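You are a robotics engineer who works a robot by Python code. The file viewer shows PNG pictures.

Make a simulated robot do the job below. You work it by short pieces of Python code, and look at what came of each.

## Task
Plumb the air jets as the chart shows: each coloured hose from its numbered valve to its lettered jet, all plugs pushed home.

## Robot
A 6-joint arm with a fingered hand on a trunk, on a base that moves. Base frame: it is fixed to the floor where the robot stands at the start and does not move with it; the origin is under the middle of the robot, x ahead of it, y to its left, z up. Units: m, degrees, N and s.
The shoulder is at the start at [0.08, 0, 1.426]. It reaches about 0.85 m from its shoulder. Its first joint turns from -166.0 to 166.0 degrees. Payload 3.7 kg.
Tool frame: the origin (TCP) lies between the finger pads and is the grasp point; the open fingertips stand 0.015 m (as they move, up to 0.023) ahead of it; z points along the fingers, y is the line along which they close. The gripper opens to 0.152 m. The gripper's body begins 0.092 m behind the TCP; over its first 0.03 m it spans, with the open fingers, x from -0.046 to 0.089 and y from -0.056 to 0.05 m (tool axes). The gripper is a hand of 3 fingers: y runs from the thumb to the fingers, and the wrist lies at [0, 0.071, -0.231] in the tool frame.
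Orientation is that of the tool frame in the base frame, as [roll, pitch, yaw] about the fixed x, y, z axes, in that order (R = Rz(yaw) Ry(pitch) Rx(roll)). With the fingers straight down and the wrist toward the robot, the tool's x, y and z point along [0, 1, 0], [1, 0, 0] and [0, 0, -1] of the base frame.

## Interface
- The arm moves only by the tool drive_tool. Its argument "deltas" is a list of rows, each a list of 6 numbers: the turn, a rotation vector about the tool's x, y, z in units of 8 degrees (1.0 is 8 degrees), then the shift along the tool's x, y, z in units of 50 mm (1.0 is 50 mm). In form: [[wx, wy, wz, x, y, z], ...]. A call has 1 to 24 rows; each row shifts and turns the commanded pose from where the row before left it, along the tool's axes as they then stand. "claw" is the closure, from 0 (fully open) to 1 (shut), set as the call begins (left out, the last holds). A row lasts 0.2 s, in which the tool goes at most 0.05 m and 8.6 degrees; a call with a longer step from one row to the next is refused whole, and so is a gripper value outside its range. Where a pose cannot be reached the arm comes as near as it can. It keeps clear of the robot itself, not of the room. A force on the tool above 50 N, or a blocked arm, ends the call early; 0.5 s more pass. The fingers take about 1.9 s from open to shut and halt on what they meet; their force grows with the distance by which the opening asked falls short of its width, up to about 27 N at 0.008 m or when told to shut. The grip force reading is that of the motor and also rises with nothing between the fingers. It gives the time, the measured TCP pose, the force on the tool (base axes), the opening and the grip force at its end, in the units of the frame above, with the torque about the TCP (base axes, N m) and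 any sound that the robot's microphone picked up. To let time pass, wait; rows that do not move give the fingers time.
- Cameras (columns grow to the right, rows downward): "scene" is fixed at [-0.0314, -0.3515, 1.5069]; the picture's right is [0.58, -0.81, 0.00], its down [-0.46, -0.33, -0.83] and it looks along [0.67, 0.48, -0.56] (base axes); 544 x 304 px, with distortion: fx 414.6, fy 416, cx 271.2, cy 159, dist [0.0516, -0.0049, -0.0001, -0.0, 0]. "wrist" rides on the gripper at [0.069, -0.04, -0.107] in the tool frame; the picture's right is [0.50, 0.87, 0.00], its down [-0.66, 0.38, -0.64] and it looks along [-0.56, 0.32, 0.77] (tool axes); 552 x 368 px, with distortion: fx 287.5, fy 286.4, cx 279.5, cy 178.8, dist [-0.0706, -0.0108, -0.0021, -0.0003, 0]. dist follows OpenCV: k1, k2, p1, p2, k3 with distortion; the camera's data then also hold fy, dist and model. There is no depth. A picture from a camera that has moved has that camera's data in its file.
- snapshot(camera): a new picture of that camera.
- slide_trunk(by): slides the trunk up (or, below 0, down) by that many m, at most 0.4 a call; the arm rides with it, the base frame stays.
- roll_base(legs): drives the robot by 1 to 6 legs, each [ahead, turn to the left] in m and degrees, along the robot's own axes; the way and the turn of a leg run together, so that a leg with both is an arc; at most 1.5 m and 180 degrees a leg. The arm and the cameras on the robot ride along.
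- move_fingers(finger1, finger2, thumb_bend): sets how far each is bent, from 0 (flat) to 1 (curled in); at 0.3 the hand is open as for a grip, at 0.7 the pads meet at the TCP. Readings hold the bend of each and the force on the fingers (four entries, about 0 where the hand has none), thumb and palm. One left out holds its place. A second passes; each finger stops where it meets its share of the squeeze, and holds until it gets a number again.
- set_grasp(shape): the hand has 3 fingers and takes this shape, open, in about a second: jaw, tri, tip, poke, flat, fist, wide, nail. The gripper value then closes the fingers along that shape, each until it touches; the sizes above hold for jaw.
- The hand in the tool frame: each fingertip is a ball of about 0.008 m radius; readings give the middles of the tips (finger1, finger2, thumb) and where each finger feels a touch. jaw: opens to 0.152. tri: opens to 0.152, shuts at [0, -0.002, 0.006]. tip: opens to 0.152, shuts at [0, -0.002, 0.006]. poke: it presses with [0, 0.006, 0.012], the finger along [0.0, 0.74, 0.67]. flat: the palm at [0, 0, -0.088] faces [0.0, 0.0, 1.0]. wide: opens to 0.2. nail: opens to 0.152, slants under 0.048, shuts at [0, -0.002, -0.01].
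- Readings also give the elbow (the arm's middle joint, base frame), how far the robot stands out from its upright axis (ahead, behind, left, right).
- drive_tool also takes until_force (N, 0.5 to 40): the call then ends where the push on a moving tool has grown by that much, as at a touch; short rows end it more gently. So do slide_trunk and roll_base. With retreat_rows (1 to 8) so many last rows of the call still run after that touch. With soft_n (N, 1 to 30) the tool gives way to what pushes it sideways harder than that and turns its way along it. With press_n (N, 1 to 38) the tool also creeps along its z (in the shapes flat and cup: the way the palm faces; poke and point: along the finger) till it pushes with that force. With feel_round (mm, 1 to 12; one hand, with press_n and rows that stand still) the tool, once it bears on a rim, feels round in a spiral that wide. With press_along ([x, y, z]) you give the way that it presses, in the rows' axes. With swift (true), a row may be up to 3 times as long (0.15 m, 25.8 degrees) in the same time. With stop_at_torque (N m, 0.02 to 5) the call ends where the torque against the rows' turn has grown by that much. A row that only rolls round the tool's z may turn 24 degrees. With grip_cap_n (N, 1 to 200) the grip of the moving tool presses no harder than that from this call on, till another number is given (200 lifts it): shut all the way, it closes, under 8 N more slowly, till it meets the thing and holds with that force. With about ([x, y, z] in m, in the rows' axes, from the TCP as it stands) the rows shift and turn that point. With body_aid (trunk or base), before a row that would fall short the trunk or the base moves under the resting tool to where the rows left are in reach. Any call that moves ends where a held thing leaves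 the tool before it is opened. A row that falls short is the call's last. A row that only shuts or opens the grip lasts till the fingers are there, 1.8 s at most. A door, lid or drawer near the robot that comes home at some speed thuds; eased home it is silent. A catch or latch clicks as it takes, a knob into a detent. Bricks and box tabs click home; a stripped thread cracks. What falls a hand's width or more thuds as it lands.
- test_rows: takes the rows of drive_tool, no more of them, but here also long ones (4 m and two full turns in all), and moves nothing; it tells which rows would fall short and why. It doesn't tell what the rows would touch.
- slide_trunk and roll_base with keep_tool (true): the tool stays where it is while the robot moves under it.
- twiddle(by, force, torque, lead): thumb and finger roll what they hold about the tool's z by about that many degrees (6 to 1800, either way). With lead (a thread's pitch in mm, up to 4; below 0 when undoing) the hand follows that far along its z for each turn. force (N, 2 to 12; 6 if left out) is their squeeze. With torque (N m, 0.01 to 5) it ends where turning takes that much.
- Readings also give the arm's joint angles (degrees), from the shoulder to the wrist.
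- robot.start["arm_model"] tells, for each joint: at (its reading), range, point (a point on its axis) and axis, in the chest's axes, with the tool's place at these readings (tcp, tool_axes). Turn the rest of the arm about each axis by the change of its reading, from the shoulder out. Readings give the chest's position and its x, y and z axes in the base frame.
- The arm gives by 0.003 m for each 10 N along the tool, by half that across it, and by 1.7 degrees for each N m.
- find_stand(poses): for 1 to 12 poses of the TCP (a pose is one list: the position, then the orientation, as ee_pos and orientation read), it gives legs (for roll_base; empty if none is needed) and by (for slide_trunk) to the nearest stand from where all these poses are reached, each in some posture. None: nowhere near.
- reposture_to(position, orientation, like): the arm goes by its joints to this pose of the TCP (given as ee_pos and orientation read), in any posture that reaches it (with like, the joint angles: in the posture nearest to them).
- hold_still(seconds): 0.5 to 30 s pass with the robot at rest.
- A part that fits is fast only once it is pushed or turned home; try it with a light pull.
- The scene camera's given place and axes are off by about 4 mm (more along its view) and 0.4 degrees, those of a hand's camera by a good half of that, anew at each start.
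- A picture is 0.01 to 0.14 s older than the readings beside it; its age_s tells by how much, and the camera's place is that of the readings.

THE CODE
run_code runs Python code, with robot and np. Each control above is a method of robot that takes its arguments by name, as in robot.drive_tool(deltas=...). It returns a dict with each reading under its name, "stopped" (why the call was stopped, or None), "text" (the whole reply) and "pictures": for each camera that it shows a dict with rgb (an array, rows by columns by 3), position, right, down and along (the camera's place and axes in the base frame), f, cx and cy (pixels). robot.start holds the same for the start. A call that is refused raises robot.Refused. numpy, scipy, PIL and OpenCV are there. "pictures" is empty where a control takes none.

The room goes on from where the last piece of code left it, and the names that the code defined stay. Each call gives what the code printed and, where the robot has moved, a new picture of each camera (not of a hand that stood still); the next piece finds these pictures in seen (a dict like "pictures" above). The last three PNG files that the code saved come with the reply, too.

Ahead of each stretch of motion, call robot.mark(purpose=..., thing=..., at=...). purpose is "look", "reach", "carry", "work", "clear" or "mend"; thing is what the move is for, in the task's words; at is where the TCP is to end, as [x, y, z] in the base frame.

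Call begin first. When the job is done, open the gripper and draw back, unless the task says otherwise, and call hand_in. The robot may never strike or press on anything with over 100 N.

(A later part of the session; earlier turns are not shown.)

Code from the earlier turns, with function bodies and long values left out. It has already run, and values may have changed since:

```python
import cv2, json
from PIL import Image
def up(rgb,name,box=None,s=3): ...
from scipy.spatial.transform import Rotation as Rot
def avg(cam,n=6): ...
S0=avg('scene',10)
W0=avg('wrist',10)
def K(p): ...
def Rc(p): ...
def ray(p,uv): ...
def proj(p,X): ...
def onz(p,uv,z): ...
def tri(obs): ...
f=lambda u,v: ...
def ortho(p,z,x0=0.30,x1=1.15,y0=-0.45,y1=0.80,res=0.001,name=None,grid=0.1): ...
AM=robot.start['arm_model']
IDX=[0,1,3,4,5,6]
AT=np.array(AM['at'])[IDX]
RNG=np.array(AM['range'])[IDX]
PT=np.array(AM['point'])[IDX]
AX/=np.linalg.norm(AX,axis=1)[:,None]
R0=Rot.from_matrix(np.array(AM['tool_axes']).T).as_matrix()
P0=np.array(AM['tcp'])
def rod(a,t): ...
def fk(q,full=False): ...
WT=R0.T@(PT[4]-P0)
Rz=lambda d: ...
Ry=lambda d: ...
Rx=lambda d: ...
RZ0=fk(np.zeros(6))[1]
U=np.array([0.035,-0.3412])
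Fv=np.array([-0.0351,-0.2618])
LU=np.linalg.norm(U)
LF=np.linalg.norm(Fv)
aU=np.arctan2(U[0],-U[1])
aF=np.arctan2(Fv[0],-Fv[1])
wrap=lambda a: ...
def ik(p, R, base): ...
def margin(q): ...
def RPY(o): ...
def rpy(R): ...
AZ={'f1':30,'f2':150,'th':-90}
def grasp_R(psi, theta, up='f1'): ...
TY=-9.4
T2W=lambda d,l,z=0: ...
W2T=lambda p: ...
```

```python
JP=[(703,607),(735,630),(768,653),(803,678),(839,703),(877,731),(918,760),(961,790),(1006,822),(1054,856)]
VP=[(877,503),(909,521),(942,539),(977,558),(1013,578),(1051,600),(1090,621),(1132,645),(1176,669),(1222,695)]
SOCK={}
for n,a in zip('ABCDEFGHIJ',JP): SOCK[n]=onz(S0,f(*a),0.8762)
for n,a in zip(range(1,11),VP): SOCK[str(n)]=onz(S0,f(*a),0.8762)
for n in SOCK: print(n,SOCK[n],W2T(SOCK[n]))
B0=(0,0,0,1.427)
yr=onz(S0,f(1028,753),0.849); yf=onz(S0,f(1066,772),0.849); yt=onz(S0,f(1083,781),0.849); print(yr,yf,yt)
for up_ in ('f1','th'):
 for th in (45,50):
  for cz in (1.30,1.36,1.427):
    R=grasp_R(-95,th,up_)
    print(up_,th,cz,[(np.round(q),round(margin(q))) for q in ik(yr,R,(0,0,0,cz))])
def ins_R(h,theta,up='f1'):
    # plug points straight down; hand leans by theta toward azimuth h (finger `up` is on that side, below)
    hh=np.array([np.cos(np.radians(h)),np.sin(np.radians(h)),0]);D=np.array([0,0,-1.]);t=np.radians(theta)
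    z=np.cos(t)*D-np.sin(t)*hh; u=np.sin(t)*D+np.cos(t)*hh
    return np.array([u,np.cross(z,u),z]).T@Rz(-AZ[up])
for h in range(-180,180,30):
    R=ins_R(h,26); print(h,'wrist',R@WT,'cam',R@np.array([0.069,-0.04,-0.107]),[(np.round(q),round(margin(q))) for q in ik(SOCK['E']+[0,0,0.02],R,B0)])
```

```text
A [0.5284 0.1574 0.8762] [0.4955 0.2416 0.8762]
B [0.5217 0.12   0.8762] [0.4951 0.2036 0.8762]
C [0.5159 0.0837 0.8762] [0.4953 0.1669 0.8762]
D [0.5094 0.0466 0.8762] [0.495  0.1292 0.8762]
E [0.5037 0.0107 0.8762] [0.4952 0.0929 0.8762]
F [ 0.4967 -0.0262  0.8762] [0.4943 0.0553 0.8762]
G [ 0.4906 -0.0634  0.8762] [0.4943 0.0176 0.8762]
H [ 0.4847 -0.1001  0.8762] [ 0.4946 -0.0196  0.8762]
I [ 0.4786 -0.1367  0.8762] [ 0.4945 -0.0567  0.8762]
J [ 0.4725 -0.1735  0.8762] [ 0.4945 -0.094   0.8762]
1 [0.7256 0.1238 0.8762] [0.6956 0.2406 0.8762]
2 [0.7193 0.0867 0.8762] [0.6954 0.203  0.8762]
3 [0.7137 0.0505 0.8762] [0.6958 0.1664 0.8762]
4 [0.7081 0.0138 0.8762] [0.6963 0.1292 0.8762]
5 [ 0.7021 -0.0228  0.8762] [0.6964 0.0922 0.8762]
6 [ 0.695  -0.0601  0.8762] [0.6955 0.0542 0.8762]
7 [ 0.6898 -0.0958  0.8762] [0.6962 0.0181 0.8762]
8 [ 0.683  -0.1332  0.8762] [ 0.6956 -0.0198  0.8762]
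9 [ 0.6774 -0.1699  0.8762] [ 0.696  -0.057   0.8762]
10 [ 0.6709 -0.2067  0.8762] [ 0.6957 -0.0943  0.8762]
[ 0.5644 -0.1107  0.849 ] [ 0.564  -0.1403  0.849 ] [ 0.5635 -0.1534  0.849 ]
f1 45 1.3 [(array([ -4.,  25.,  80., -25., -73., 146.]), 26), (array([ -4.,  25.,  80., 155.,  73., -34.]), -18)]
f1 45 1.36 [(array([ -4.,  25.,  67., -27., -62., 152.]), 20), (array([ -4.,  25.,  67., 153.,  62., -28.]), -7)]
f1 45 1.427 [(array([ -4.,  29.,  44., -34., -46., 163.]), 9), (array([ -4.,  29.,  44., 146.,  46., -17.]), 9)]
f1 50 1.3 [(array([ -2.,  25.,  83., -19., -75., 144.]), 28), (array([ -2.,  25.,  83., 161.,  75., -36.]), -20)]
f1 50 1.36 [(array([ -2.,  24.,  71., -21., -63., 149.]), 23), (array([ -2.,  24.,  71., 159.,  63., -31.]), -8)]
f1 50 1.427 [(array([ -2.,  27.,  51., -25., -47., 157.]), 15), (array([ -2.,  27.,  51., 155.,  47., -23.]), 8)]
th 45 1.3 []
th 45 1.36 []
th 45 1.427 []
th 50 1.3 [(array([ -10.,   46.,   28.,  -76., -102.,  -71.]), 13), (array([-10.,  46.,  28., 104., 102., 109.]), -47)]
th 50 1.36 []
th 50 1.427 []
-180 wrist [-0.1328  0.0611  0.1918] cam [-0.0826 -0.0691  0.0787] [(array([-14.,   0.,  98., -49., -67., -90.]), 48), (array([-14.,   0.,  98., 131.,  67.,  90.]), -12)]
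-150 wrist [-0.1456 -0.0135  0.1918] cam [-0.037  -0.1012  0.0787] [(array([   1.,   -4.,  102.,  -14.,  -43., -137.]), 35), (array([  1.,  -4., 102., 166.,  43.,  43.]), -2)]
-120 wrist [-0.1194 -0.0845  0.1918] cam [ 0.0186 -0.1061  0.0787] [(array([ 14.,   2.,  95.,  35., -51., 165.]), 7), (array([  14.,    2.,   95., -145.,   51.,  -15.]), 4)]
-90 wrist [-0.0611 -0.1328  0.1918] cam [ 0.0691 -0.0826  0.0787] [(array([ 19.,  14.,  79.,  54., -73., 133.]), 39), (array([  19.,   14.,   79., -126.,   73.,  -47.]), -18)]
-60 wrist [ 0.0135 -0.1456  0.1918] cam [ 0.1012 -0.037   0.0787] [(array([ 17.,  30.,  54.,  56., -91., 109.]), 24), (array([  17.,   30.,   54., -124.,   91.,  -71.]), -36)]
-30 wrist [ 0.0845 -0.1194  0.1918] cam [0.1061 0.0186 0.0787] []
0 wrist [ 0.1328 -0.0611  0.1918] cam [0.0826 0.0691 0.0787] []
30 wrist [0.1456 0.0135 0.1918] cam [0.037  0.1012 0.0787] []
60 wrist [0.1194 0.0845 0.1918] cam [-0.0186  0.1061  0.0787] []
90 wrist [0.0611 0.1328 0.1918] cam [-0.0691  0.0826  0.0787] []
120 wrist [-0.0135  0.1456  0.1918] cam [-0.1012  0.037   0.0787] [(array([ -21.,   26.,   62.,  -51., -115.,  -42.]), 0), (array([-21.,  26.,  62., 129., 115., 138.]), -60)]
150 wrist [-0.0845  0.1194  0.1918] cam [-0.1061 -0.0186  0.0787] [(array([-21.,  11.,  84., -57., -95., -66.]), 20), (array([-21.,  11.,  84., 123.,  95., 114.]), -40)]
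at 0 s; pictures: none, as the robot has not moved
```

```python
ST={'r':robot.start}
LOG=[]
def cur():
    r=ST['r']; return np.array(r['ee_pos']),RPY(r['orientation'])
def curq(): return np.array(ST['r']['joint angles'])[IDX]
def base():
    r=ST['r']; c=r['chest position']; ax=r['chest axes'][0]
    return (c[0],c[1],np.degrees(np.arctan2(ax[1],ax[0])),c[2])
def ikn(p,R,b=None,near=None):
    s=ik(p,R,b or base())
    if not s: return None
    if near is None: return s[0]
    return min(s,key=lambda q:np.abs(wrap(q-near)).sum())
def fkw(q,b=None):
    b=b or base(); p,R=fk(q); return Rz(b[2])@p+np.array([b[0],b[1],b[3]]),Rz(b[2])@R
def rv(Ra,Rb): return Rot.from_matrix(Ra.T@Rb).as_rotvec()
def ang(Ra,Rb): return np.degrees(np.linalg.norm(rv(Ra,Rb)))
def slerp(Ra,Rb,t): return Ra@Rot.from_rotvec(rv(Ra,Rb)*t).as_matrix()
def dense(keys,blend=0.03,b=None):
    # keys: [(p,R or None)], first is the start; None orientations are filled by length
    P=[np.array(k[0],float) for k in keys]; L=np.r_[0,np.cumsum([max(np.linalg.norm(P[i+1]-P[i]),1e-4) for i in range(len(P)-1)])]
    N=400; s=np.unique(np.r_[np.linspace(0,L[-1],N),np.concatenate([np.linspace(L[i],L[i+1],30) for i in range(len(P)-1)])])
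    pos=np.stack([np.interp(s,L,np.array(P)[:,j]) for j in range(3)],1)
    for i in range(1,len(P)-1):
        bl=min(blend,0.5*(L[i]-L[i-1]),0.5*(L[i+1]-L[i]))
        if bl<2e-3: continue
        a=P[i]+(P[i-1]-P[i])*bl/(L[i]-L[i-1]); c=P[i]+(P[i+1]-P[i])*bl/(L[i+1]-L[i])
        m=(s>L[i]-bl)&(s<L[i]+bl); t=((s[m]-L[i]+bl)/(2*bl))[:,None]
        pos[m]=(1-t)**2*a+2*t*(1-t)*P[i]+t*t*c
    ri=[i for i,k in enumerate(keys) if k[1] is not None]; Rs=[None]*len(s)
    for i,j in zip(ri[:-1],ri[1:]):
        Ra,Rb=keys[i][1],keys[j][1]; qa=qb=None
        if ang(Ra,Rb)>60: qa,qb=ikn(P[i],Ra,b),ikn(P[j],Rb,b)
        if qa is not None and qb is not None: Ea=fkw(qa,b)[1].T@Ra; Eb=fkw(qb,b)[1].T@Rb
        for n in np.where((s>=L[i]-1e-12)&(s<=L[j]+1e-12))[0]:
            t=(s[n]-L[i])/(L[j]-L[i])
            Rs[n]=slerp(Ra,Rb,t) if qa is None or qb is None else fkw(qa+(qb-qa)*t,b)[1]@slerp(Ea,Eb,t)
    return pos,Rs
def plan(keys,v=0.042,w=7.5,blend=0.03,start=None,b=None,ease=True):
    st=start or cur(); pos,Rs=dense([st]+list(keys),blend,b)
    c=np.r_[0,np.cumsum([max(np.linalg.norm(pos[i+1]-pos[i])/v,ang(Rs[i],Rs[i+1])/w,1e-9) for i in range(len(pos)-1)])]
    n=int(np.ceil(c[-1]+(1.2 if ease and c[-1]>2 else 0))); n=max(n,1)
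    wt=np.ones(n)
    if ease and c[-1]>2: wt[0]=0.55; wt[-1]=0.35
    tt=np.r_[0,np.cumsum(wt)]/wt.sum()*c[-1]; out=[]
    for t in tt:
        i=min(np.searchsorted(c,t,side='right')-1,len(c)-2); u=np.clip((t-c[i])/(c[i+1]-c[i]),0,1)
        out.append((pos[i]+(pos[i+1]-pos[i])*u,slerp(Rs[i],Rs[i+1],u)))
    return out
def rows_of(ps):
    return [list(np.degrees(rv(a[1],c[1]))/8)+list(a[1].T@(c[0]-a[0])/0.05) for a,c in zip(ps[:-1],ps[1:])]
def check(ps,b=None,show=False):
    qs=[];near=None
    for p,R in ps:
        q=ikn(p,R,b,near)
        if q is None: return 'unreachable at %s'%p
        qs.append(q);near=q
    qs=np.array(qs)
    if show: print(np.round(qs))
    return 'rows %d margin %.0f maxstep %.0f minJ6 %.0f end %s'%(len(ps)-1,min(margin(q) for q in qs[1:]),np.abs(np.diff(qs,axis=0)).max(),np.abs(qs[:,4]).min(),np.round(qs[-1]))
def rep(r,full=False):
    ST['r']=r; LOG.append({k:v for k,v in r.items() if k!='pictures'})
    if full: print(r['text'])
    else:
        extra=[l for l in r['text'].split('\n') if l.split(':')[0] not in robot.start]
        print('t',r['time_s'],'pos',r['ee_pos'],'ori',r['orientation'],'F',r['force'],'w',r['grip_width'],'gf',r['finger_force'],'chz',r['chest position'][2],'stop',r['stopped'],extra)
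    return r
def run(ps,**kw):
    rows=[[float(x) for x in r] for r in rows_of(ps)]
    nc=int(np.ceil(len(rows)/24)); per=int(np.ceil(len(rows)/nc))
    for i in range(0,len(rows),per):
        r=rep(robot.drive_tool(deltas=rows[i:i+per],**kw)); kw.pop('claw',None)
        if r['stopped']: break
    return r
def tips():
    p,R=cur(); t=np.array(ST['r']['fingertips']); return t,t@R.T+p
Rg=grasp_R(-93,50); ph=np.array([0.5644,-0.115,0.94])
ps=plan([(ph,Rg)]); print(check(ps,show=True))
print(robot.test_rows(deltas=[[float(x) for x in r] for r in rows_of(ps)])['text'])
```

```text
[[ -53.   68.   26.   35. -116.   62.]
 [ -52.   61.   40.   35. -120.   69.]
 [ -51.   55.   53.   35. -123.   78.]
 [ -49.   50.   63.   34. -125.   84.]
 [ -48.   46.   70.   32. -125.   90.]
 [ -46.   42.   76.   29. -125.   94.]
 [ -45.   39.   81.   26. -125.   98.]
 [ -43.   36.   85.   23. -124.  101.]
 [ -41.   34.   88.   20. -122.  104.]
 [ -39.   32.   91.   16. -121.  106.]
 [ -36.   29.   93.   13. -119.  109.]
 [ -34.   27.   94.   10. -116.  111.]
 [ -31.   26.   95.    7. -113.  113.]
 [ -28.   24.   96.    4. -110.  116.]
 [ -25.   23.   96.    1. -106.  118.]
 [ -22.   22.   95.   -2. -102.  121.]
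 [ -19.   21.   94.   -4.  -98.  123.]
 [ -16.   21.   92.   -7.  -93.  126.]
 [ -12.   21.   90.   -9.  -88.  130.]
 [  -9.   21.   87.  -12.  -82.  133.]
 [  -6.   21.   84.  -14.  -76.  137.]
 [  -2.   22.   79.  -17.  -70.  142.]
 [  -1.   23.   77.  -18.  -67.  144.]]
rows 22 margin -10 maxstep 14 minJ6 67 end [ -1.  23.  77. -18. -67. 144.]
would fall short: row 1, 2, 3, 4, 5, 18, 19, 20, 21, 22 (row 1: joint 5 at its end (1 is at the shoulder); short by 0.013 m and 3.0 degrees; another posture of the arm reaches the last pose; with body_aid the robot looks for a place from which the rows are in reach)
fingertips at the last pose, as now bent (base frame): [[0.561, -0.183, 0.99], [0.493, -0.082, 0.908], [0.638, -0.09, 0.908]]
at 0 s; pictures: scene, wrist
```

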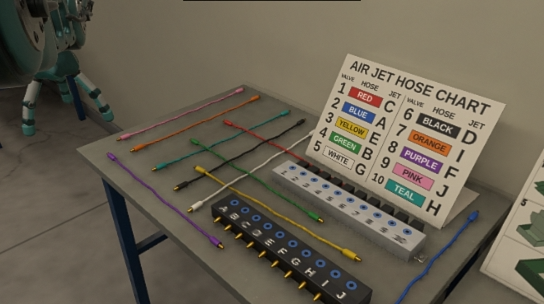

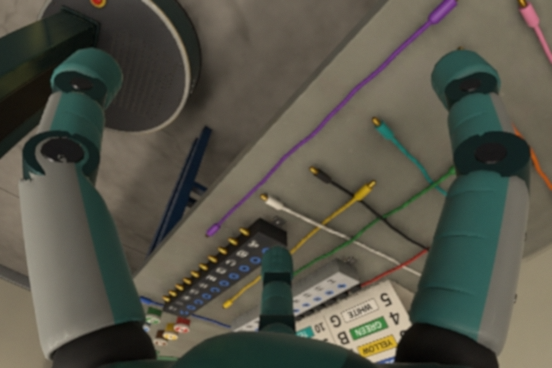

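```python
def planq(qs,v=0.042,w=7.5,start=None,b=None,ease=True):
    st=start or cur(); q0=ikn(st[0],st[1],b); Q=[q0]+list(qs)
    pe,Re=fkw(q0,b); dp=st[0]-pe
    T=np.linspace(0,len(Q)-1,200*(len(Q)-1)+1); qq=np.stack([np.interp(T,range(len(Q)),np.array(Q)[:,j]) for j in range(6)],1)
    D=[fkw(q,b) for q in qq]; pos=np.array([d[0] for d in D])+dp; Rs=[d[1] for d in D]; Rs[0]=st[1]
    return resample(pos,Rs,v,w,ease)
def resample(pos,Rs,v,w,ease):
    c=np.r_[0,np.cumsum([max(np.linalg.norm(pos[i+1]-pos[i])/v,ang(Rs[i],Rs[i+1])/w,1e-9) for i in range(len(pos)-1)])]
    n=int(np.ceil(c[-1]+(1.2 if ease and c[-1]>2 else 0))); n=max(n,1)
    wt=np.ones(n)
    if ease and c[-1]>2: wt[0]=0.55; wt[-1]=0.35
    tt=np.r_[0,np.cumsum(wt)]/wt.sum()*c[-1]; out=[]
    for t in tt:
        i=min(np.searchsorted(c,t,side='right')-1,len(c)-2); u=np.clip((t-c[i])/(c[i+1]-c[i]),0,1)
        out.append((pos[i]+(pos[i+1]-pos[i])*u,slerp(Rs[i],Rs[i+1],u)))
    return out
def test(ps):
    rows=[[float(x) for x in r] for r in rows_of(ps)]
    if len(rows)>24:
        ii=np.unique(np.linspace(0,len(ps)-1,25).round().astype(int)); rows=[[float(x) for x in r] for r in rows_of([ps[i] for i in ii])]
    return robot.test_rows(deltas=rows)['text']
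ps=planq([ikn(ph,Rg)]); print(check(ps,show=True)); print(np.array([p for p,R in ps])); print(test(ps))
```

```text
[[ -53.   68.   26.   35. -116.   62.]
 [ -51.   67.   27.   33. -115.   64.]
 [ -49.   65.   30.   31. -113.   68.]
 [ -47.   63.   32.   29. -110.   71.]
 [ -44.   61.   34.   26. -108.   75.]
 [ -42.   59.   36.   24. -106.   79.]
 [ -40.   56.   39.   21. -104.   82.]
 [ -37.   54.   41.   19. -102.   86.]
 [ -35.   52.   43.   17.  -99.   90.]
 [ -33.   50.   46.   14.  -97.   94.]
 [ -30.   48.   48.   12.  -95.   97.]
 [ -28.   46.   51.    9.  -93.  101.]
 [ -26.   44.   53.    7.  -90.  105.]
 [ -23.   42.   55.    4.  -88.  109.]
 [ -21.   40.   58.    2.  -86.  113.]
 [ -18.   38.   60.   -1.  -83.  117.]
 [ -16.   35.   63.   -3.  -81.  121.]
 [ -13.   33.   66.   -6.  -78.  125.]
 [ -10.   31.   68.   -9.  -76.  129.]
 [  -8.   29.   71.  -11.  -73.  134.]
 [  -5.   26.   74.  -14.  -71.  138.]
 [  -2.   24.   76.  -17.  -68.  142.]
 [  -1.   23.   77.  -18.  -67.  144.]]
rows 22 margin 0 maxstep 4 minJ6 67 end [ -1.  23.  77. -18. -67. 144.]
[[ 0.3695  0.4712  1.0803]
 [ 0.3854  0.4613  1.0728]
 [ 0.4131  0.4418  1.06  ]
 [ 0.4392  0.4204  1.048 ]
 [ 0.4635  0.3973  1.0368]
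 [ 0.4861  0.3727  1.0264]
 [ 0.5066  0.3466  1.0168]
 [ 0.5252  0.3194  1.0078]
 [ 0.5416  0.2911  0.9994]
 [ 0.556   0.262   0.9917]
 [ 0.5682  0.2322  0.9845]
 [ 0.5783  0.2019  0.9778]
 [ 0.5862  0.1711  0.9717]
 [ 0.5921  0.1401  0.966 ]
 [ 0.5959  0.109   0.9609]
 [ 0.5977  0.0778  0.9562]
 [ 0.5975  0.0467  0.952 ]
 [ 0.5954  0.0158  0.9483]
 [ 0.5913 -0.0149  0.9452]
 [ 0.5854 -0.0452  0.9427]
 [ 0.5777 -0.0752  0.9409]
 [ 0.5682 -0.1047  0.9399]
 [ 0.5644 -0.1148  0.9397]]
every row is in reach
fingertips at the last pose, as now bent (base frame): [[0.56, -0.183, 0.989], [0.492, -0.082, 0.908], [0.638, -0.09, 0.908]]
at 0 s; pictures: scene, wrist
```

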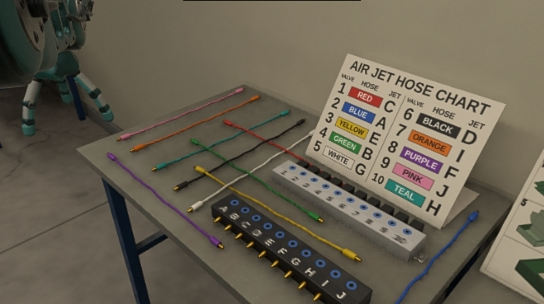

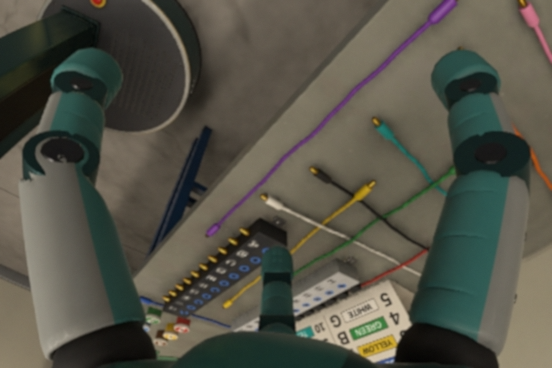

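```python
PICS={'S0':S0,'W0':W0}
def look(name,n=4,cam='wrist'):
    p=avg(cam,n); p['ee']=cur(); p['tips']=np.array(ST['r']['fingertips']); p['base']=base(); PICS[name]=p; return p
robot.mark(purpose='reach',thing='yellow hose plug',at=[0.564,-0.118,0.853])
run(ps[:12],claw=0.68); print(ps[11][0],rpy(ps[11][1]))
W1=look('W1'); S1=look('S1',cam='scene')
ps2=plan([(ph,Rg)],start=cur()); ps2=planq([ikn(ph,Rg)]); print(check(ps2))
r=run(ps2); print(r['text']); print(ph,rpy(Rg))
W2=look('W2'); S2=look('S2',cam='scene')
up(W1['rgb'],'w1.png');up(W2['rgb'],'w2.png');up(S2['rgb'],'s.png')
```

```text
t 2.7 pos [0.5772, 0.201, 0.9788] ori [150.0, -2.4, 17.3] F [0.1, 0.6, 0.1] w 0.0477 gf 0.2 chz 1.426 stop None ["joints allow a turn about the tool's z of: [70.0, -20.0]"]
[0.5783 0.2019 0.9778] [149.9116  -2.4173  17.2462]
rows 12 margin 23 maxstep 4 minJ6 68 end [ -1.  23.  78. -18. -68. 144.]
t 5.6 pos [0.5654, -0.1139, 0.9392] ori [157.2, -33.7, -56.0] F [-0.8, -0.3, -0.5] w 0.0477 gf 0.0 chz 1.426 stop None ["joints allow a turn about the tool's z of: [20.0, -100.0]"]
time_s: 5.6
ee_pos: [0.5654, -0.1139, 0.9392]
orientation: [157.2, -33.7, -56.0]
force: [-0.8, -0.3, -0.5]
wrist_torque: [-0.02, -0.03, 0.01]
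grip_width: 0.0477
finger_force: 0.0
shape: jaw
bend: [0.57, 0.57, 0.57]
finger forces: [0.1, 0.0, 0.0, 0.0, 0.0, 0.0]
fingertips: [[0.0285, 0.0163, 0.0058], [-0.0281, 0.0162, 0.0054], [0.0005, -0.0329, 0.0054]]
joint angles: [-1.4, 23.4, 0.0, 77.0, -18.1, -67.4, 144.2]
elbow: [0.2502, 0.0041, 1.1272]
joints allow a turn about the tool's z of: [20.0, -100.0]
trunk travel left (down, up): [-0.786, 0.054]
robot x, y, heading: [0.0019, 0.0011, 0.0]
stands out: [0.665, 0.268, 0.304, 0.304]
chest position: [0.0005, -0.0006, 1.426]
chest axes: [[1.0, 0.0, 0.0], [0.0, 1.0, 0.0], [0.0, 0.0, 1.0]]
[ 0.5644 -0.115   0.94  ] [157.2395 -33.8258 -55.9955]
at 6 s; pictures: scene, wrist, w1.png, w2.png, s.png
```

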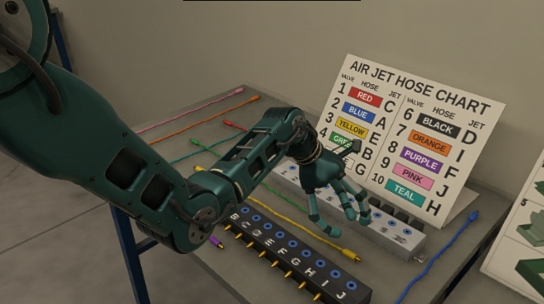

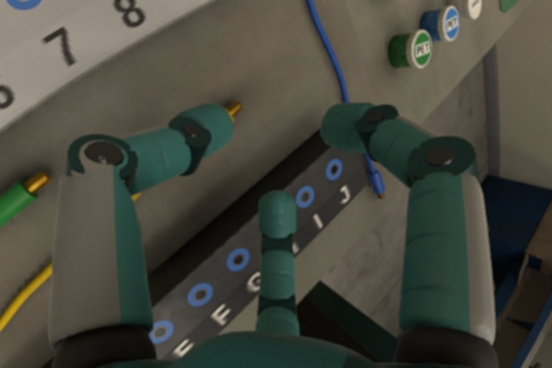

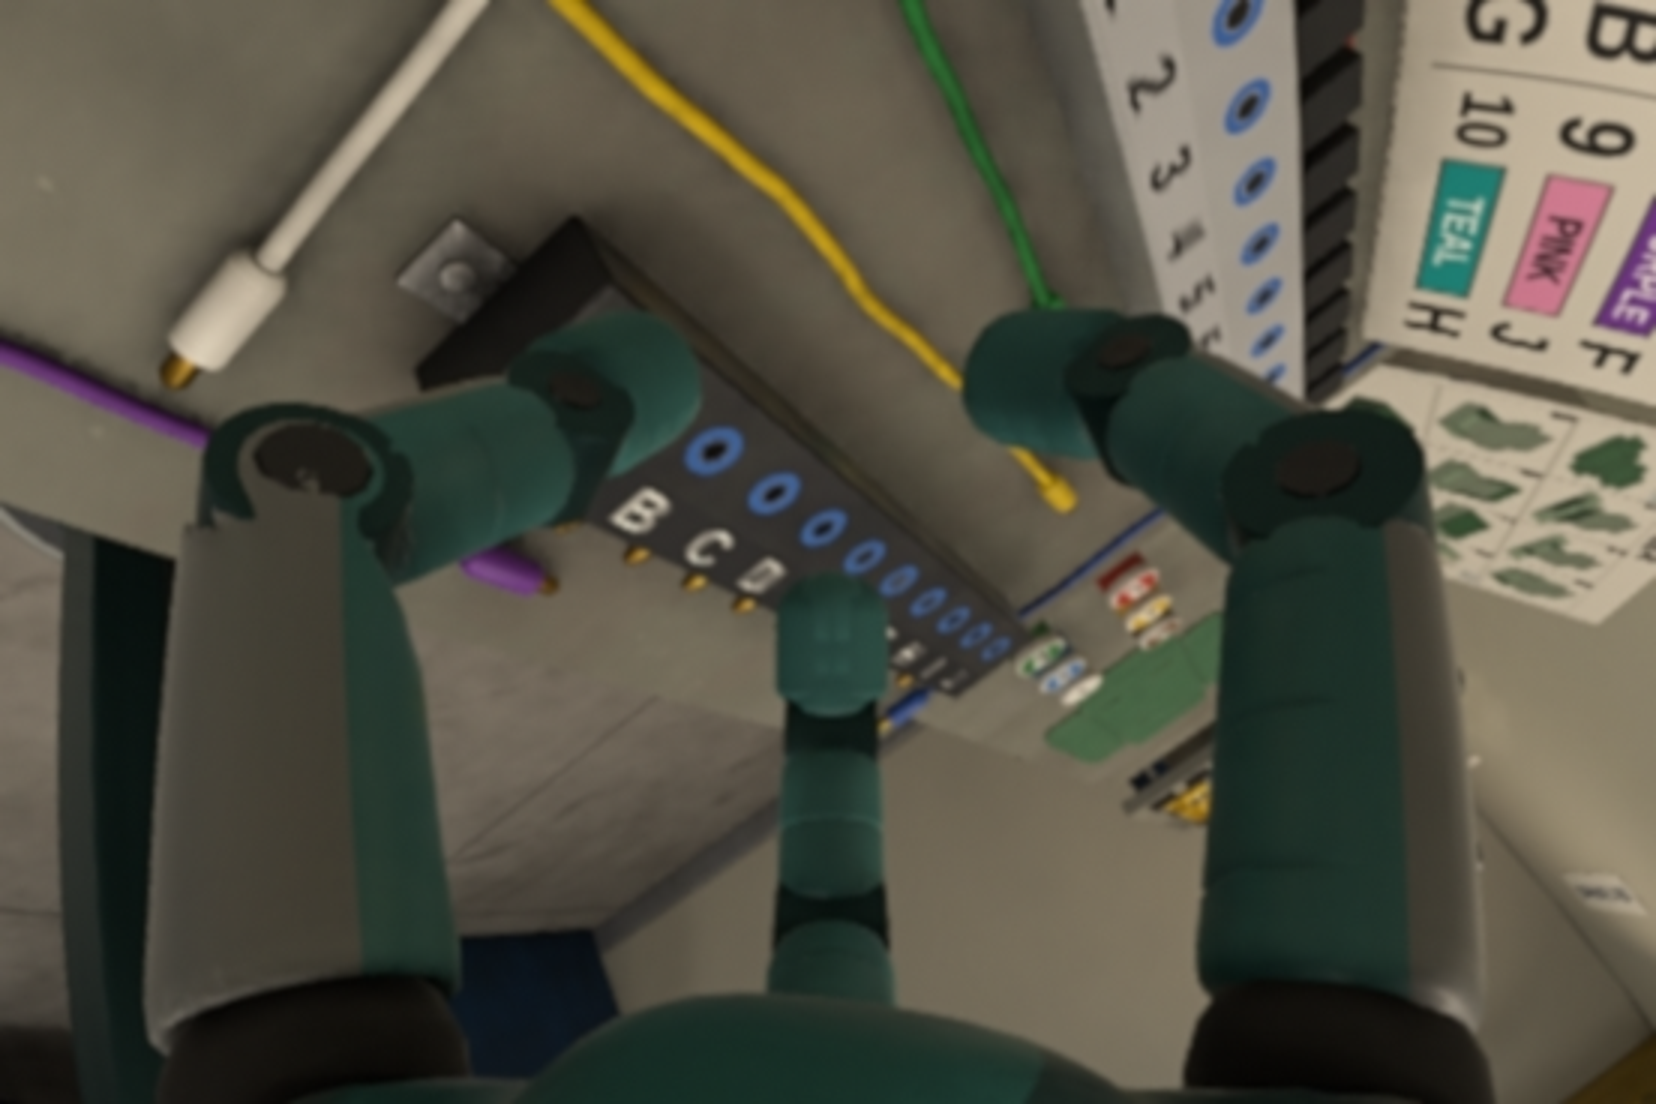

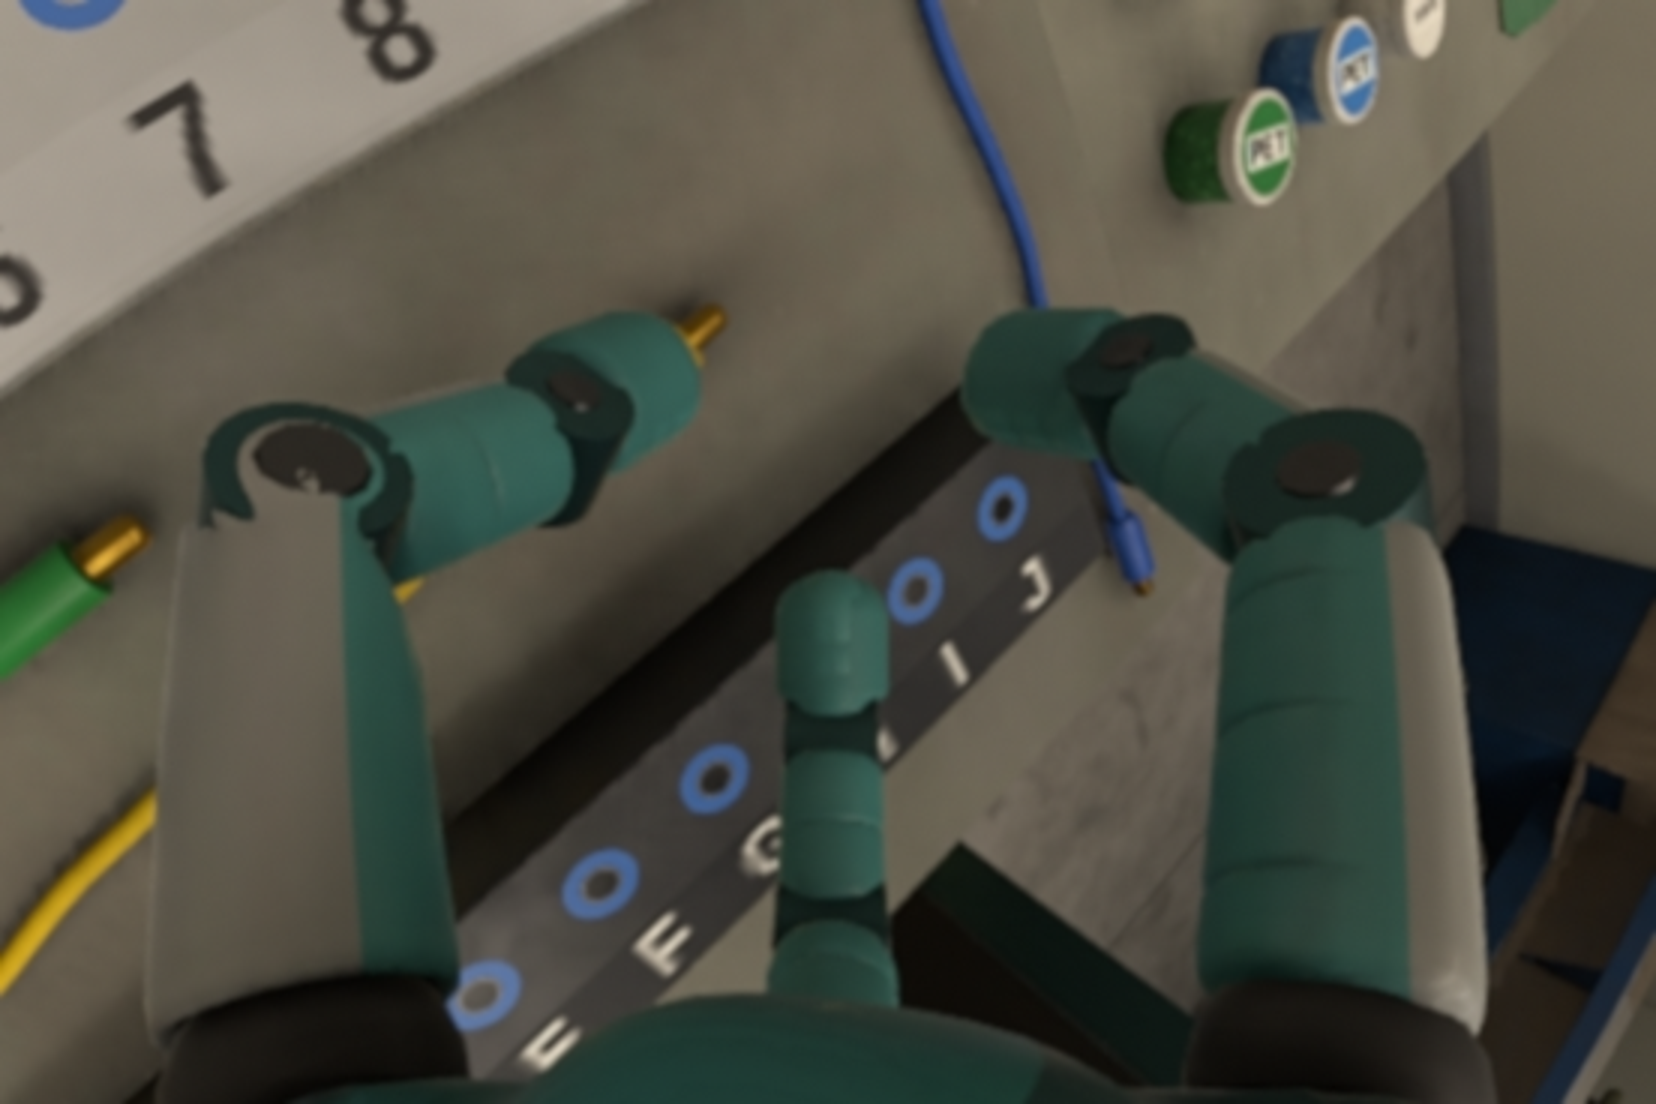

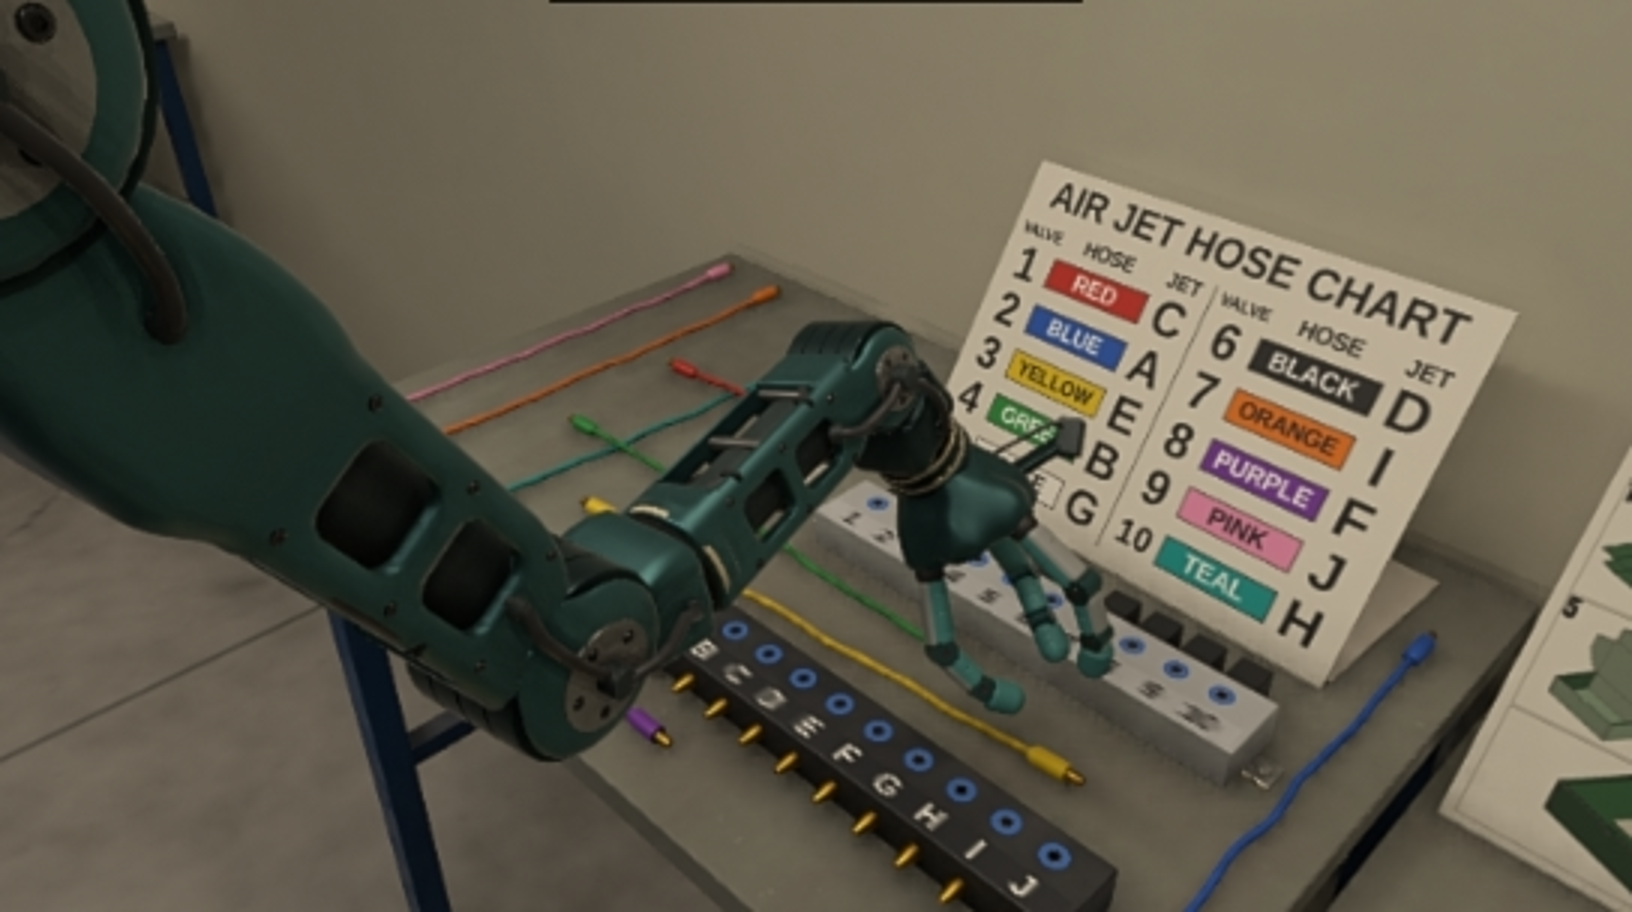

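```python
from scipy.optimize import least_squares, minimize
from scipy.ndimage import map_coordinates
def samp(img,uv): return np.stack([map_coordinates(img[...,c].astype(float),[uv[:,1],uv[:,0]],order=1,mode='nearest') for c in range(3)],1)
TH=np.linspace(0,2*np.pi,32,endpoint=False); CIRC=np.c_[np.cos(TH),np.sin(TH),0*TH]
def ring(p,X0,search=0.006,rr=0.0068):
    img=p['rgb'].astype(float); bl=(img[...,2]-img[...,0])/(img.sum(2)+60)*3
    def sc(d):
        X=X0+[d[0],d[1],0]; g=lambda r:(lambda uv:map_coordinates(bl,[uv[:,1],uv[:,0]],order=1,mode='nearest'))(proj(p,X+CIRC*r))
        a=(g(rr-0.001)+g(rr)+g(rr+0.001))/3; o=g(0.0115); i=g(0.002)
        return -(a.mean()-0.6*o.mean()-0.4*i.mean())
    gs=[(a,b) for a in np.arange(-search,search+1e-6,0.0015) for b in np.arange(-search,search+1e-6,0.0015)]
    d=min(gs,key=sc); res=minimize(lambda x:sc(x*1e-3),np.array(d)*1e3,method='Nelder-Mead',options=dict(xatol=0.02,fatol=1e-5,initial_simplex=np.array(d)*1e3+np.array([[0,0],[.7,0],[0,.7]])))
    X=X0+[res.x[0]*1e-3,res.x[1]*1e-3,0]; return proj(p,X),-res.fun,res.x
OBS=[]
for nm,ks in [('S0',list(SOCK)),('W0',list('BCDEFG')+['1','2','3','4']),('W1',list('BCDEFGH')+['2','3','4','5','6']),('W2',list('FGIJ'))]:
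    for k in ks:
        uv,s,d=ring(PICS[nm],SOCK[k]); OBS.append((nm,k,uv)); print(nm,k,np.round(uv,1),round(s,2),np.round(d,1))
W0['ee']=(np.array(robot.start['ee_pos']),RPY(robot.start['orientation']))
for p in (W0,W1,W2): print(p['ee'][1].T@(p['position']-p['ee'][0]), (p['ee'][1].T@Rc(p)).T.ravel())
```

```text
S0 A [234.2 203.5] 0.13 [-3.9 -3.8]
S0 B [244.4 208.2] 0.13 [3.7 3.7]
S0 C [255.9 219. ] 0.13 [-3.9 -3.6]
S0 D [267.4 227.2] 0.13 [-3.7 -2.8]
S0 E [279.5 232.8] 0.14 [3.2 1.7]
S0 F [292.5 244. ] 0.15 [-1.  -1.9]
S0 G [305.8 252.1] 0.17 [2.3 1. ]
S0 H [320.1 262.8] 0.2 [0.5 0.1]
S0 I [334.9 273.6] 0.23 [0.2 0.2]
S0 J [351. 285.] 0.25 [ 0.2 -0. ]
S0 1 [292.1 168.1] 0.09 [-2.6 -2.2]
S0 2 [302.6 171.8] 0.07 [5.8 3.7]
S0 3 [313.6 180.1] 0.08 [-2.9 -1.4]
S0 4 [325.2 186.8] 0.09 [-3.9 -1.9]
S0 5 [337.5 193.2] 0.09 [-2.8 -2. ]
S0 6 [349.9 200.1] 0.09 [-1.4 -0.5]
S0 7 [363.1 207.1] 0.11 [-1.1 -0.8]
S0 8 [376.8 215. ] 0.12 [-1.2 -0.2]
S0 9 [391.6 223.1] 0.14 [-1.2 -0.4]
S0 10 [406.7 231.2] 0.15 [0.2 0.6]
W0 B [254.6 258.6] 0.11 [-2.7  2.2]
W0 C [243.8 267. ] 0.1 [-2.1  2.5]
W0 D [233.6 274.7] 0.1 [-1.4  3.8]
W0 E [223.8 281.8] 0.09 [-2.   3.5]
W0 F [214.6 288.7] 0.08 [-1.   3.4]
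W0 G [206.4 296.7] 0.08 [ 2.6 -3.4]
W0 1 [341.3 285.1] 0.07 [-4.2  1.5]
W0 2 [328.6 292.1] 0.05 [-3.4  1.4]
W0 3 [316.9 298.9] 0.05 [-2.4 -0.2]
W0 4 [305.5 305.1] 0.04 [-2.2 -1.6]
W1 B [237.6 149.9] 0.5 [0.7 1.7]
W1 C [257.5 164. ] 0.37 [0.5 2.3]
W1 D [274.  175.4] 0.26 [1.3 3.8]
W1 E [287.7 185. ] 0.22 [1.1 4. ]
W1 F [299.4 193. ] 0.18 [2.4 5.1]
W1 G [308.9 200. ] 0.15 [2.3 7.1]
W1 H [317.2 205.8] 0.13 [2.5 9.4]
W1 2 [412.2   4.3] 0.4 [-1.5  2.4]
W1 3 [415.4  35. ] 0.43 [-2.1  2.9]
W1 4 [417.6  60.3] 0.32 [-2.8  3.9]
W1 5 [419.5  80.9] 0.25 [-2.8  4.8]
W1 6 [420.9  98.4] 0.18 [-1.9  6.4]
W2 F [200.  294.3] 0.6 [7.3 1.4]
W2 G [237.9 259.2] 0.63 [7.6 2.8]
W2 I [304.9 196.5] 0.52 [7.8 4.5]
W2 J [333.8 169.1] 0.54 [8.1 5.7]
[ 0.0713 -0.0386 -0.1074] [ 0.4997  0.8662  0.0023 -0.6623  0.3837 -0.6434 -0.5582  0.32    0.7656]
[ 0.0712 -0.0397 -0.1077] [ 0.5001  0.8659  0.0024 -0.6631  0.3847 -0.6421 -0.5568  0.3196  0.7666]
[ 0.071  -0.0428 -0.1077] [ 0.4975  0.8675  0.0003 -0.6646  0.3815 -0.6425 -0.5575  0.3194  0.7663]
at 6 s; pictures: none, as the robot has not moved
```

```python
for i in range(3):
    r=robot.snapshot(camera='wrist'); p=r['pictures']['wrist']; print({k:v for k,v in r.items() if k not in('pictures',)}, p['position'],p['along'],p['age_s'])
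print(W2['position'],W2['ee'][0])
for nm in('W0','W1','W2'):
    p=PICS[nm]; print(nm,p['position']-(p['ee'][0]+p['ee'][1]@np.array([0.069,-0.04,-0.107])))
```

```text
{'stopped': None, 'text': 'taken', 'taken': ''} [ 0.6401 -0.0794  1.0474] [-0.5689 -0.2142 -0.7941] 0.044
{'stopped': None, 'text': 'taken', 'taken': ''} [ 0.6401 -0.0794  1.0474] [-0.5689 -0.2142 -0.7941] 0.044
{'stopped': None, 'text': 'taken', 'taken': ''} [ 0.6401 -0.0794  1.0474] [-0.5689 -0.2142 -0.7941] 0.044
[ 0.6401 -0.0794  1.0474] [ 0.5654 -0.1139  0.9392]
W0 [0.0014 0.0023 0.0004]
W1 [0.002  0.0008 0.0008]
W2 [0.0034 0.     0.0007]
at 6 s; pictures: none, as the robot has not moved
```

```python
def ringc(p,X0,it=6,ro=0.0135):
    img=p['rgb'].astype(float); bl=img[...,2]-0.5*(img[...,0]+img[...,1])+0.12*img.mean(2)
    g=np.arange(-0.017,0.0171,0.0005); GX,GY=np.meshgrid(g,g); rr=np.hypot(GX,GY).ravel(); O=np.c_[GX.ravel(),GY.ravel(),0*rr]; X=np.array(X0,float)
    for i in range(it):
        uv=proj(p,X+O); v=map_coordinates(bl,[uv[:,1],uv[:,0]],order=1,mode='nearest')
        bg=np.median(v[(rr>0.014)&(rr<0.017)]); pk=np.percentile(v[rr<ro],90)
        w=np.clip((v-bg)/(pk-bg+1e-6)-0.25,0,0.5)*(rr<ro); X=X+(O*w[:,None]).sum(0)/w.sum()*1.2
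    return proj(p,X),pk-bg,(X-X0)[:2]*1e3
OBS=[]
for nm,ks in [('S0',list(SOCK)),('W0',list('BCDEFG')+['1','2','3','4']),('W1',list('BCDEFGH')+['3','4','5','6']),('W2',list('FGIJ'))]:
    for k in ks:
        uv,s,d=ringc(PICS[nm],SOCK[k]+([0.007,0.003,0] if nm=='W2' else 0),it=10); OBS.append((nm,k,uv))
CAMT=np.array([0.0712,-0.0395,-0.1075]); CAMR=Rot.from_matrix(W0['ee'][1].T@Rc(W0)).as_matrix()
def adj(p,d,mode=None):
    q=dict(p)
    if mode=='ee': R=p['ee'][1]@CAMR; o=p['ee'][0]+p['ee'][1]@CAMT
    else: R=Rot.from_matrix(Rc(p)).as_matrix(); o=np.array(p['position'])
    q['position']=o+R@d[:3]; R=R@Rot.from_rotvec(d[3:6]).as_matrix(); q['right'],q['down'],q['along']=R.T; return q
def sock(k,g):
    # g: jet centre x,y,yaw, valve centre x,y,yaw, z, pitch
    j=k.isalpha(); i='ABCDEFGHIJ'.index(k) if j else int(k)-1; c=g[0:3] if j else g[3:6]
    return np.array([c[0],c[1],g[6]])+Rz(c[2])@np.array([0,(4.5-i)*g[7],0])
G0=np.array([0.5,-0.008,-9.5,0.698,-0.041,-9.4,0.876,0.037])
def ba(mode,obs,extra=None):
    def res(x):
        cams={nm:(adj(PICS[nm],x[8:14]) if nm[0]=='S' else adj(PICS[nm],x[14:20],mode)) for nm in set(o[0] for o in obs)}
        e=[(proj(cams[nm],sock(k,x[:8]))-uv)/0.3 for nm,k,uv in obs]
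        return np.r_[np.concatenate(e),x[8:11]/0.004,x[11:14]/0.007,x[14:17]/0.0025,x[17:20]/0.004]
    s=least_squares(res,np.r_[G0,np.zeros(12)],x_scale=1e-3); e=s.fun[:-12].reshape(-1,2)*0.3
    print(mode,'G',s.x[:8],'\n S',s.x[8:11]*1e3,np.degrees(s.x[11:14]),'W',s.x[14:17]*1e3,np.degrees(s.x[17:20]))
    for nm in sorted(set(o[0] for o in obs)):
        m=[o[0]==nm for o in obs]; print('  ',nm,e[m].mean(0),e[m].std(0))
    return s.x
xa=ba(None,OBS); xb=ba('ee',OBS)
```

```text
None G [ 0.5047 -0.0077 -9.4526  0.7029 -0.0404 -9.4348  0.8772  0.0372] 
 S [ 2.5949 -1.2574  2.5446] [ 0.1007 -0.0479 -0.0641] W [ 3.3358 -2.3512 -4.8185] [-0.2335  0.1918  0.0025]
   S0 [-0.0002 -0.0003] [0.0595 0.0716]
   W0 [-0.0136  0.0448] [0.1469 0.1069]
   W1 [-0.0019 -0.0336] [0.086  0.0873]
   W2 [0.0415 0.0218] [0.0739 0.1475]
ee G [ 0.502  -0.0078 -9.4169  0.6997 -0.0407 -9.3883  0.8755  0.037 ] 
 S [0.0334 0.2095 3.984 ] [-0.0024  0.0275 -0.0782] W [ 0.0614 -1.3943 -1.7943] [-0.0864  0.3054  0.0447]
   S0 [0.0008 0.0006] [0.055  0.0713]
   W0 [0.0103 0.0106] [0.1291 0.1382]
   W1 [-0.0099 -0.0006] [0.0451 0.0786]
   W2 [ 0.0231 -0.0083] [0.1449 0.1543]
at 6 s; pictures: none, as the robot has not moved
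```

```python
XC=xb.copy()
def cal(p): return adj(p,XC[8:14]) if p['f']>400 else adj(p,XC[14:20],'ee')
SK=lambda k:sock(str(k),XC[:8])
def toolcam():
    p=dict(W2); p['ee']=(np.zeros(3),np.eye(3)); return cal(p)
TC=toolcam(); print(TC['position'])
def onplane(p,uv,n,d):
    r=ray(p,uv);o=p['position']; return o+r*(d-n@o)/(n@r)
for nm,a,fn,off in [('PIP',(312,458),'th',0.009),('DIP',(570,388),'th',0.008),('PIP',(1317,467),'f1',0.009),('DIP',(1128,349),'f1',0.008),('PIP0',(186,450),'th',0.009),('DIP0',(243,256),'th',0.008),('base',(310,1010),'th',0.009)]:
    e=Rz(AZ[fn])@[1,0,0]; n=np.cross([0,0,1],e); n=n*np.sign(n@TC['position']); X=onplane(TC,f(*a),n,off); print(nm,fn,'r',round(X@e,4),'z',round(X[2],4))
def draw(p,pts,name,s=3,box=None,circ=None,lines=None,gain=1.25):
    im=cv2.resize(np.clip(p['rgb']*gain,0,255).astype(np.uint8),None,fx=s,fy=s,interpolation=cv2.INTER_CUBIC)
    T=lambda X:tuple(((proj(p,X)+.5)*s-.5).round().astype(int).tolist())
    for X in pts: cv2.drawMarker(im,T(X),(255,0,0),cv2.MARKER_CROSS,9,1)
    for X,r in circ or []:
        d=X-p['position']; d/=np.linalg.norm(d); a=np.cross(d,[0.3,0.2,1]);a/=np.linalg.norm(a);b=np.cross(d,a)
        cv2.polylines(im,[np.array([T(X+r*(a*c[0]+b*c[1])) for c in CIRC])],True,(255,255,0),1)
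    for L in lines or []: cv2.polylines(im,[np.array([T(X) for X in L])],False,(255,0,255),1)
    if box: im=im[int(box[1]*s):int(box[3]*s),int(box[0]*s):int(box[2]*s)]
    Image.fromarray(im).save(name); return im
draw(TC,W2['tips'],'t.png',s=6,box=(150,80,410,260),circ=[(t,0.008) for t in W2['tips']])
s0,w0,w1,w2=map(cal,(S0,W0,W1,W2))
print('yellow tip',tri([(s0,f(1081,780)),(w2,f(717,315))]))
print('green tip',tri([(s0,f(968,663)),(w2,f(140,528))]))
print('green face',tri([(s0,f(952,655)),(w2,f(86,568))]))
print('white tip',tri([(s0,f(566,633)),(w1,f(173,378)),(w0,f(786,588))]))
print('white rear',tri([(s0,f(606,607)),(w1,f(268,262)),(w0,f(846,623))]))
up(W1['rgb'],'w1.png',(40,60,120,140),12)
```

```text
[ 0.0732 -0.0406 -0.108 ]
PIP th r 0.0608 z -0.0425
DIP th r 0.0421 z -0.0124
PIP f1 r 0.0594 z -0.0429
DIP f1 r 0.0495 z -0.0087
PIP0 th r 0.0698 z -0.0476
DIP0 th r 0.0813 z -0.0154
base th r 0.0414 z -0.0885
yellow tip (array([ 0.5665, -0.1505,  0.8468]), [array([-0.1, -0. ]), array([ 0.1, -0.2])])
green tip (array([ 0.6217, -0.03  ,  0.8487]), [array([0.1, 0.1]), array([-0.3,  0.6])])
green face (array([ 0.6234, -0.016 ,  0.8474]), [array([0.6, 0.3]), array([-1.5,  2.4])])
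white tip (array([0.4677, 0.2491, 0.8462]), [array([-0.1, -0. ]), array([ 0.3, -0.3]), array([-0.1,  0. ])])
white rear (array([0.5087, 0.244 , 0.848 ]), [array([ 0.1, -0.2]), array([0.4, 0.1]), array([-0.1, -0.3])])
at 6 s; pictures: t.png, w1.png
```

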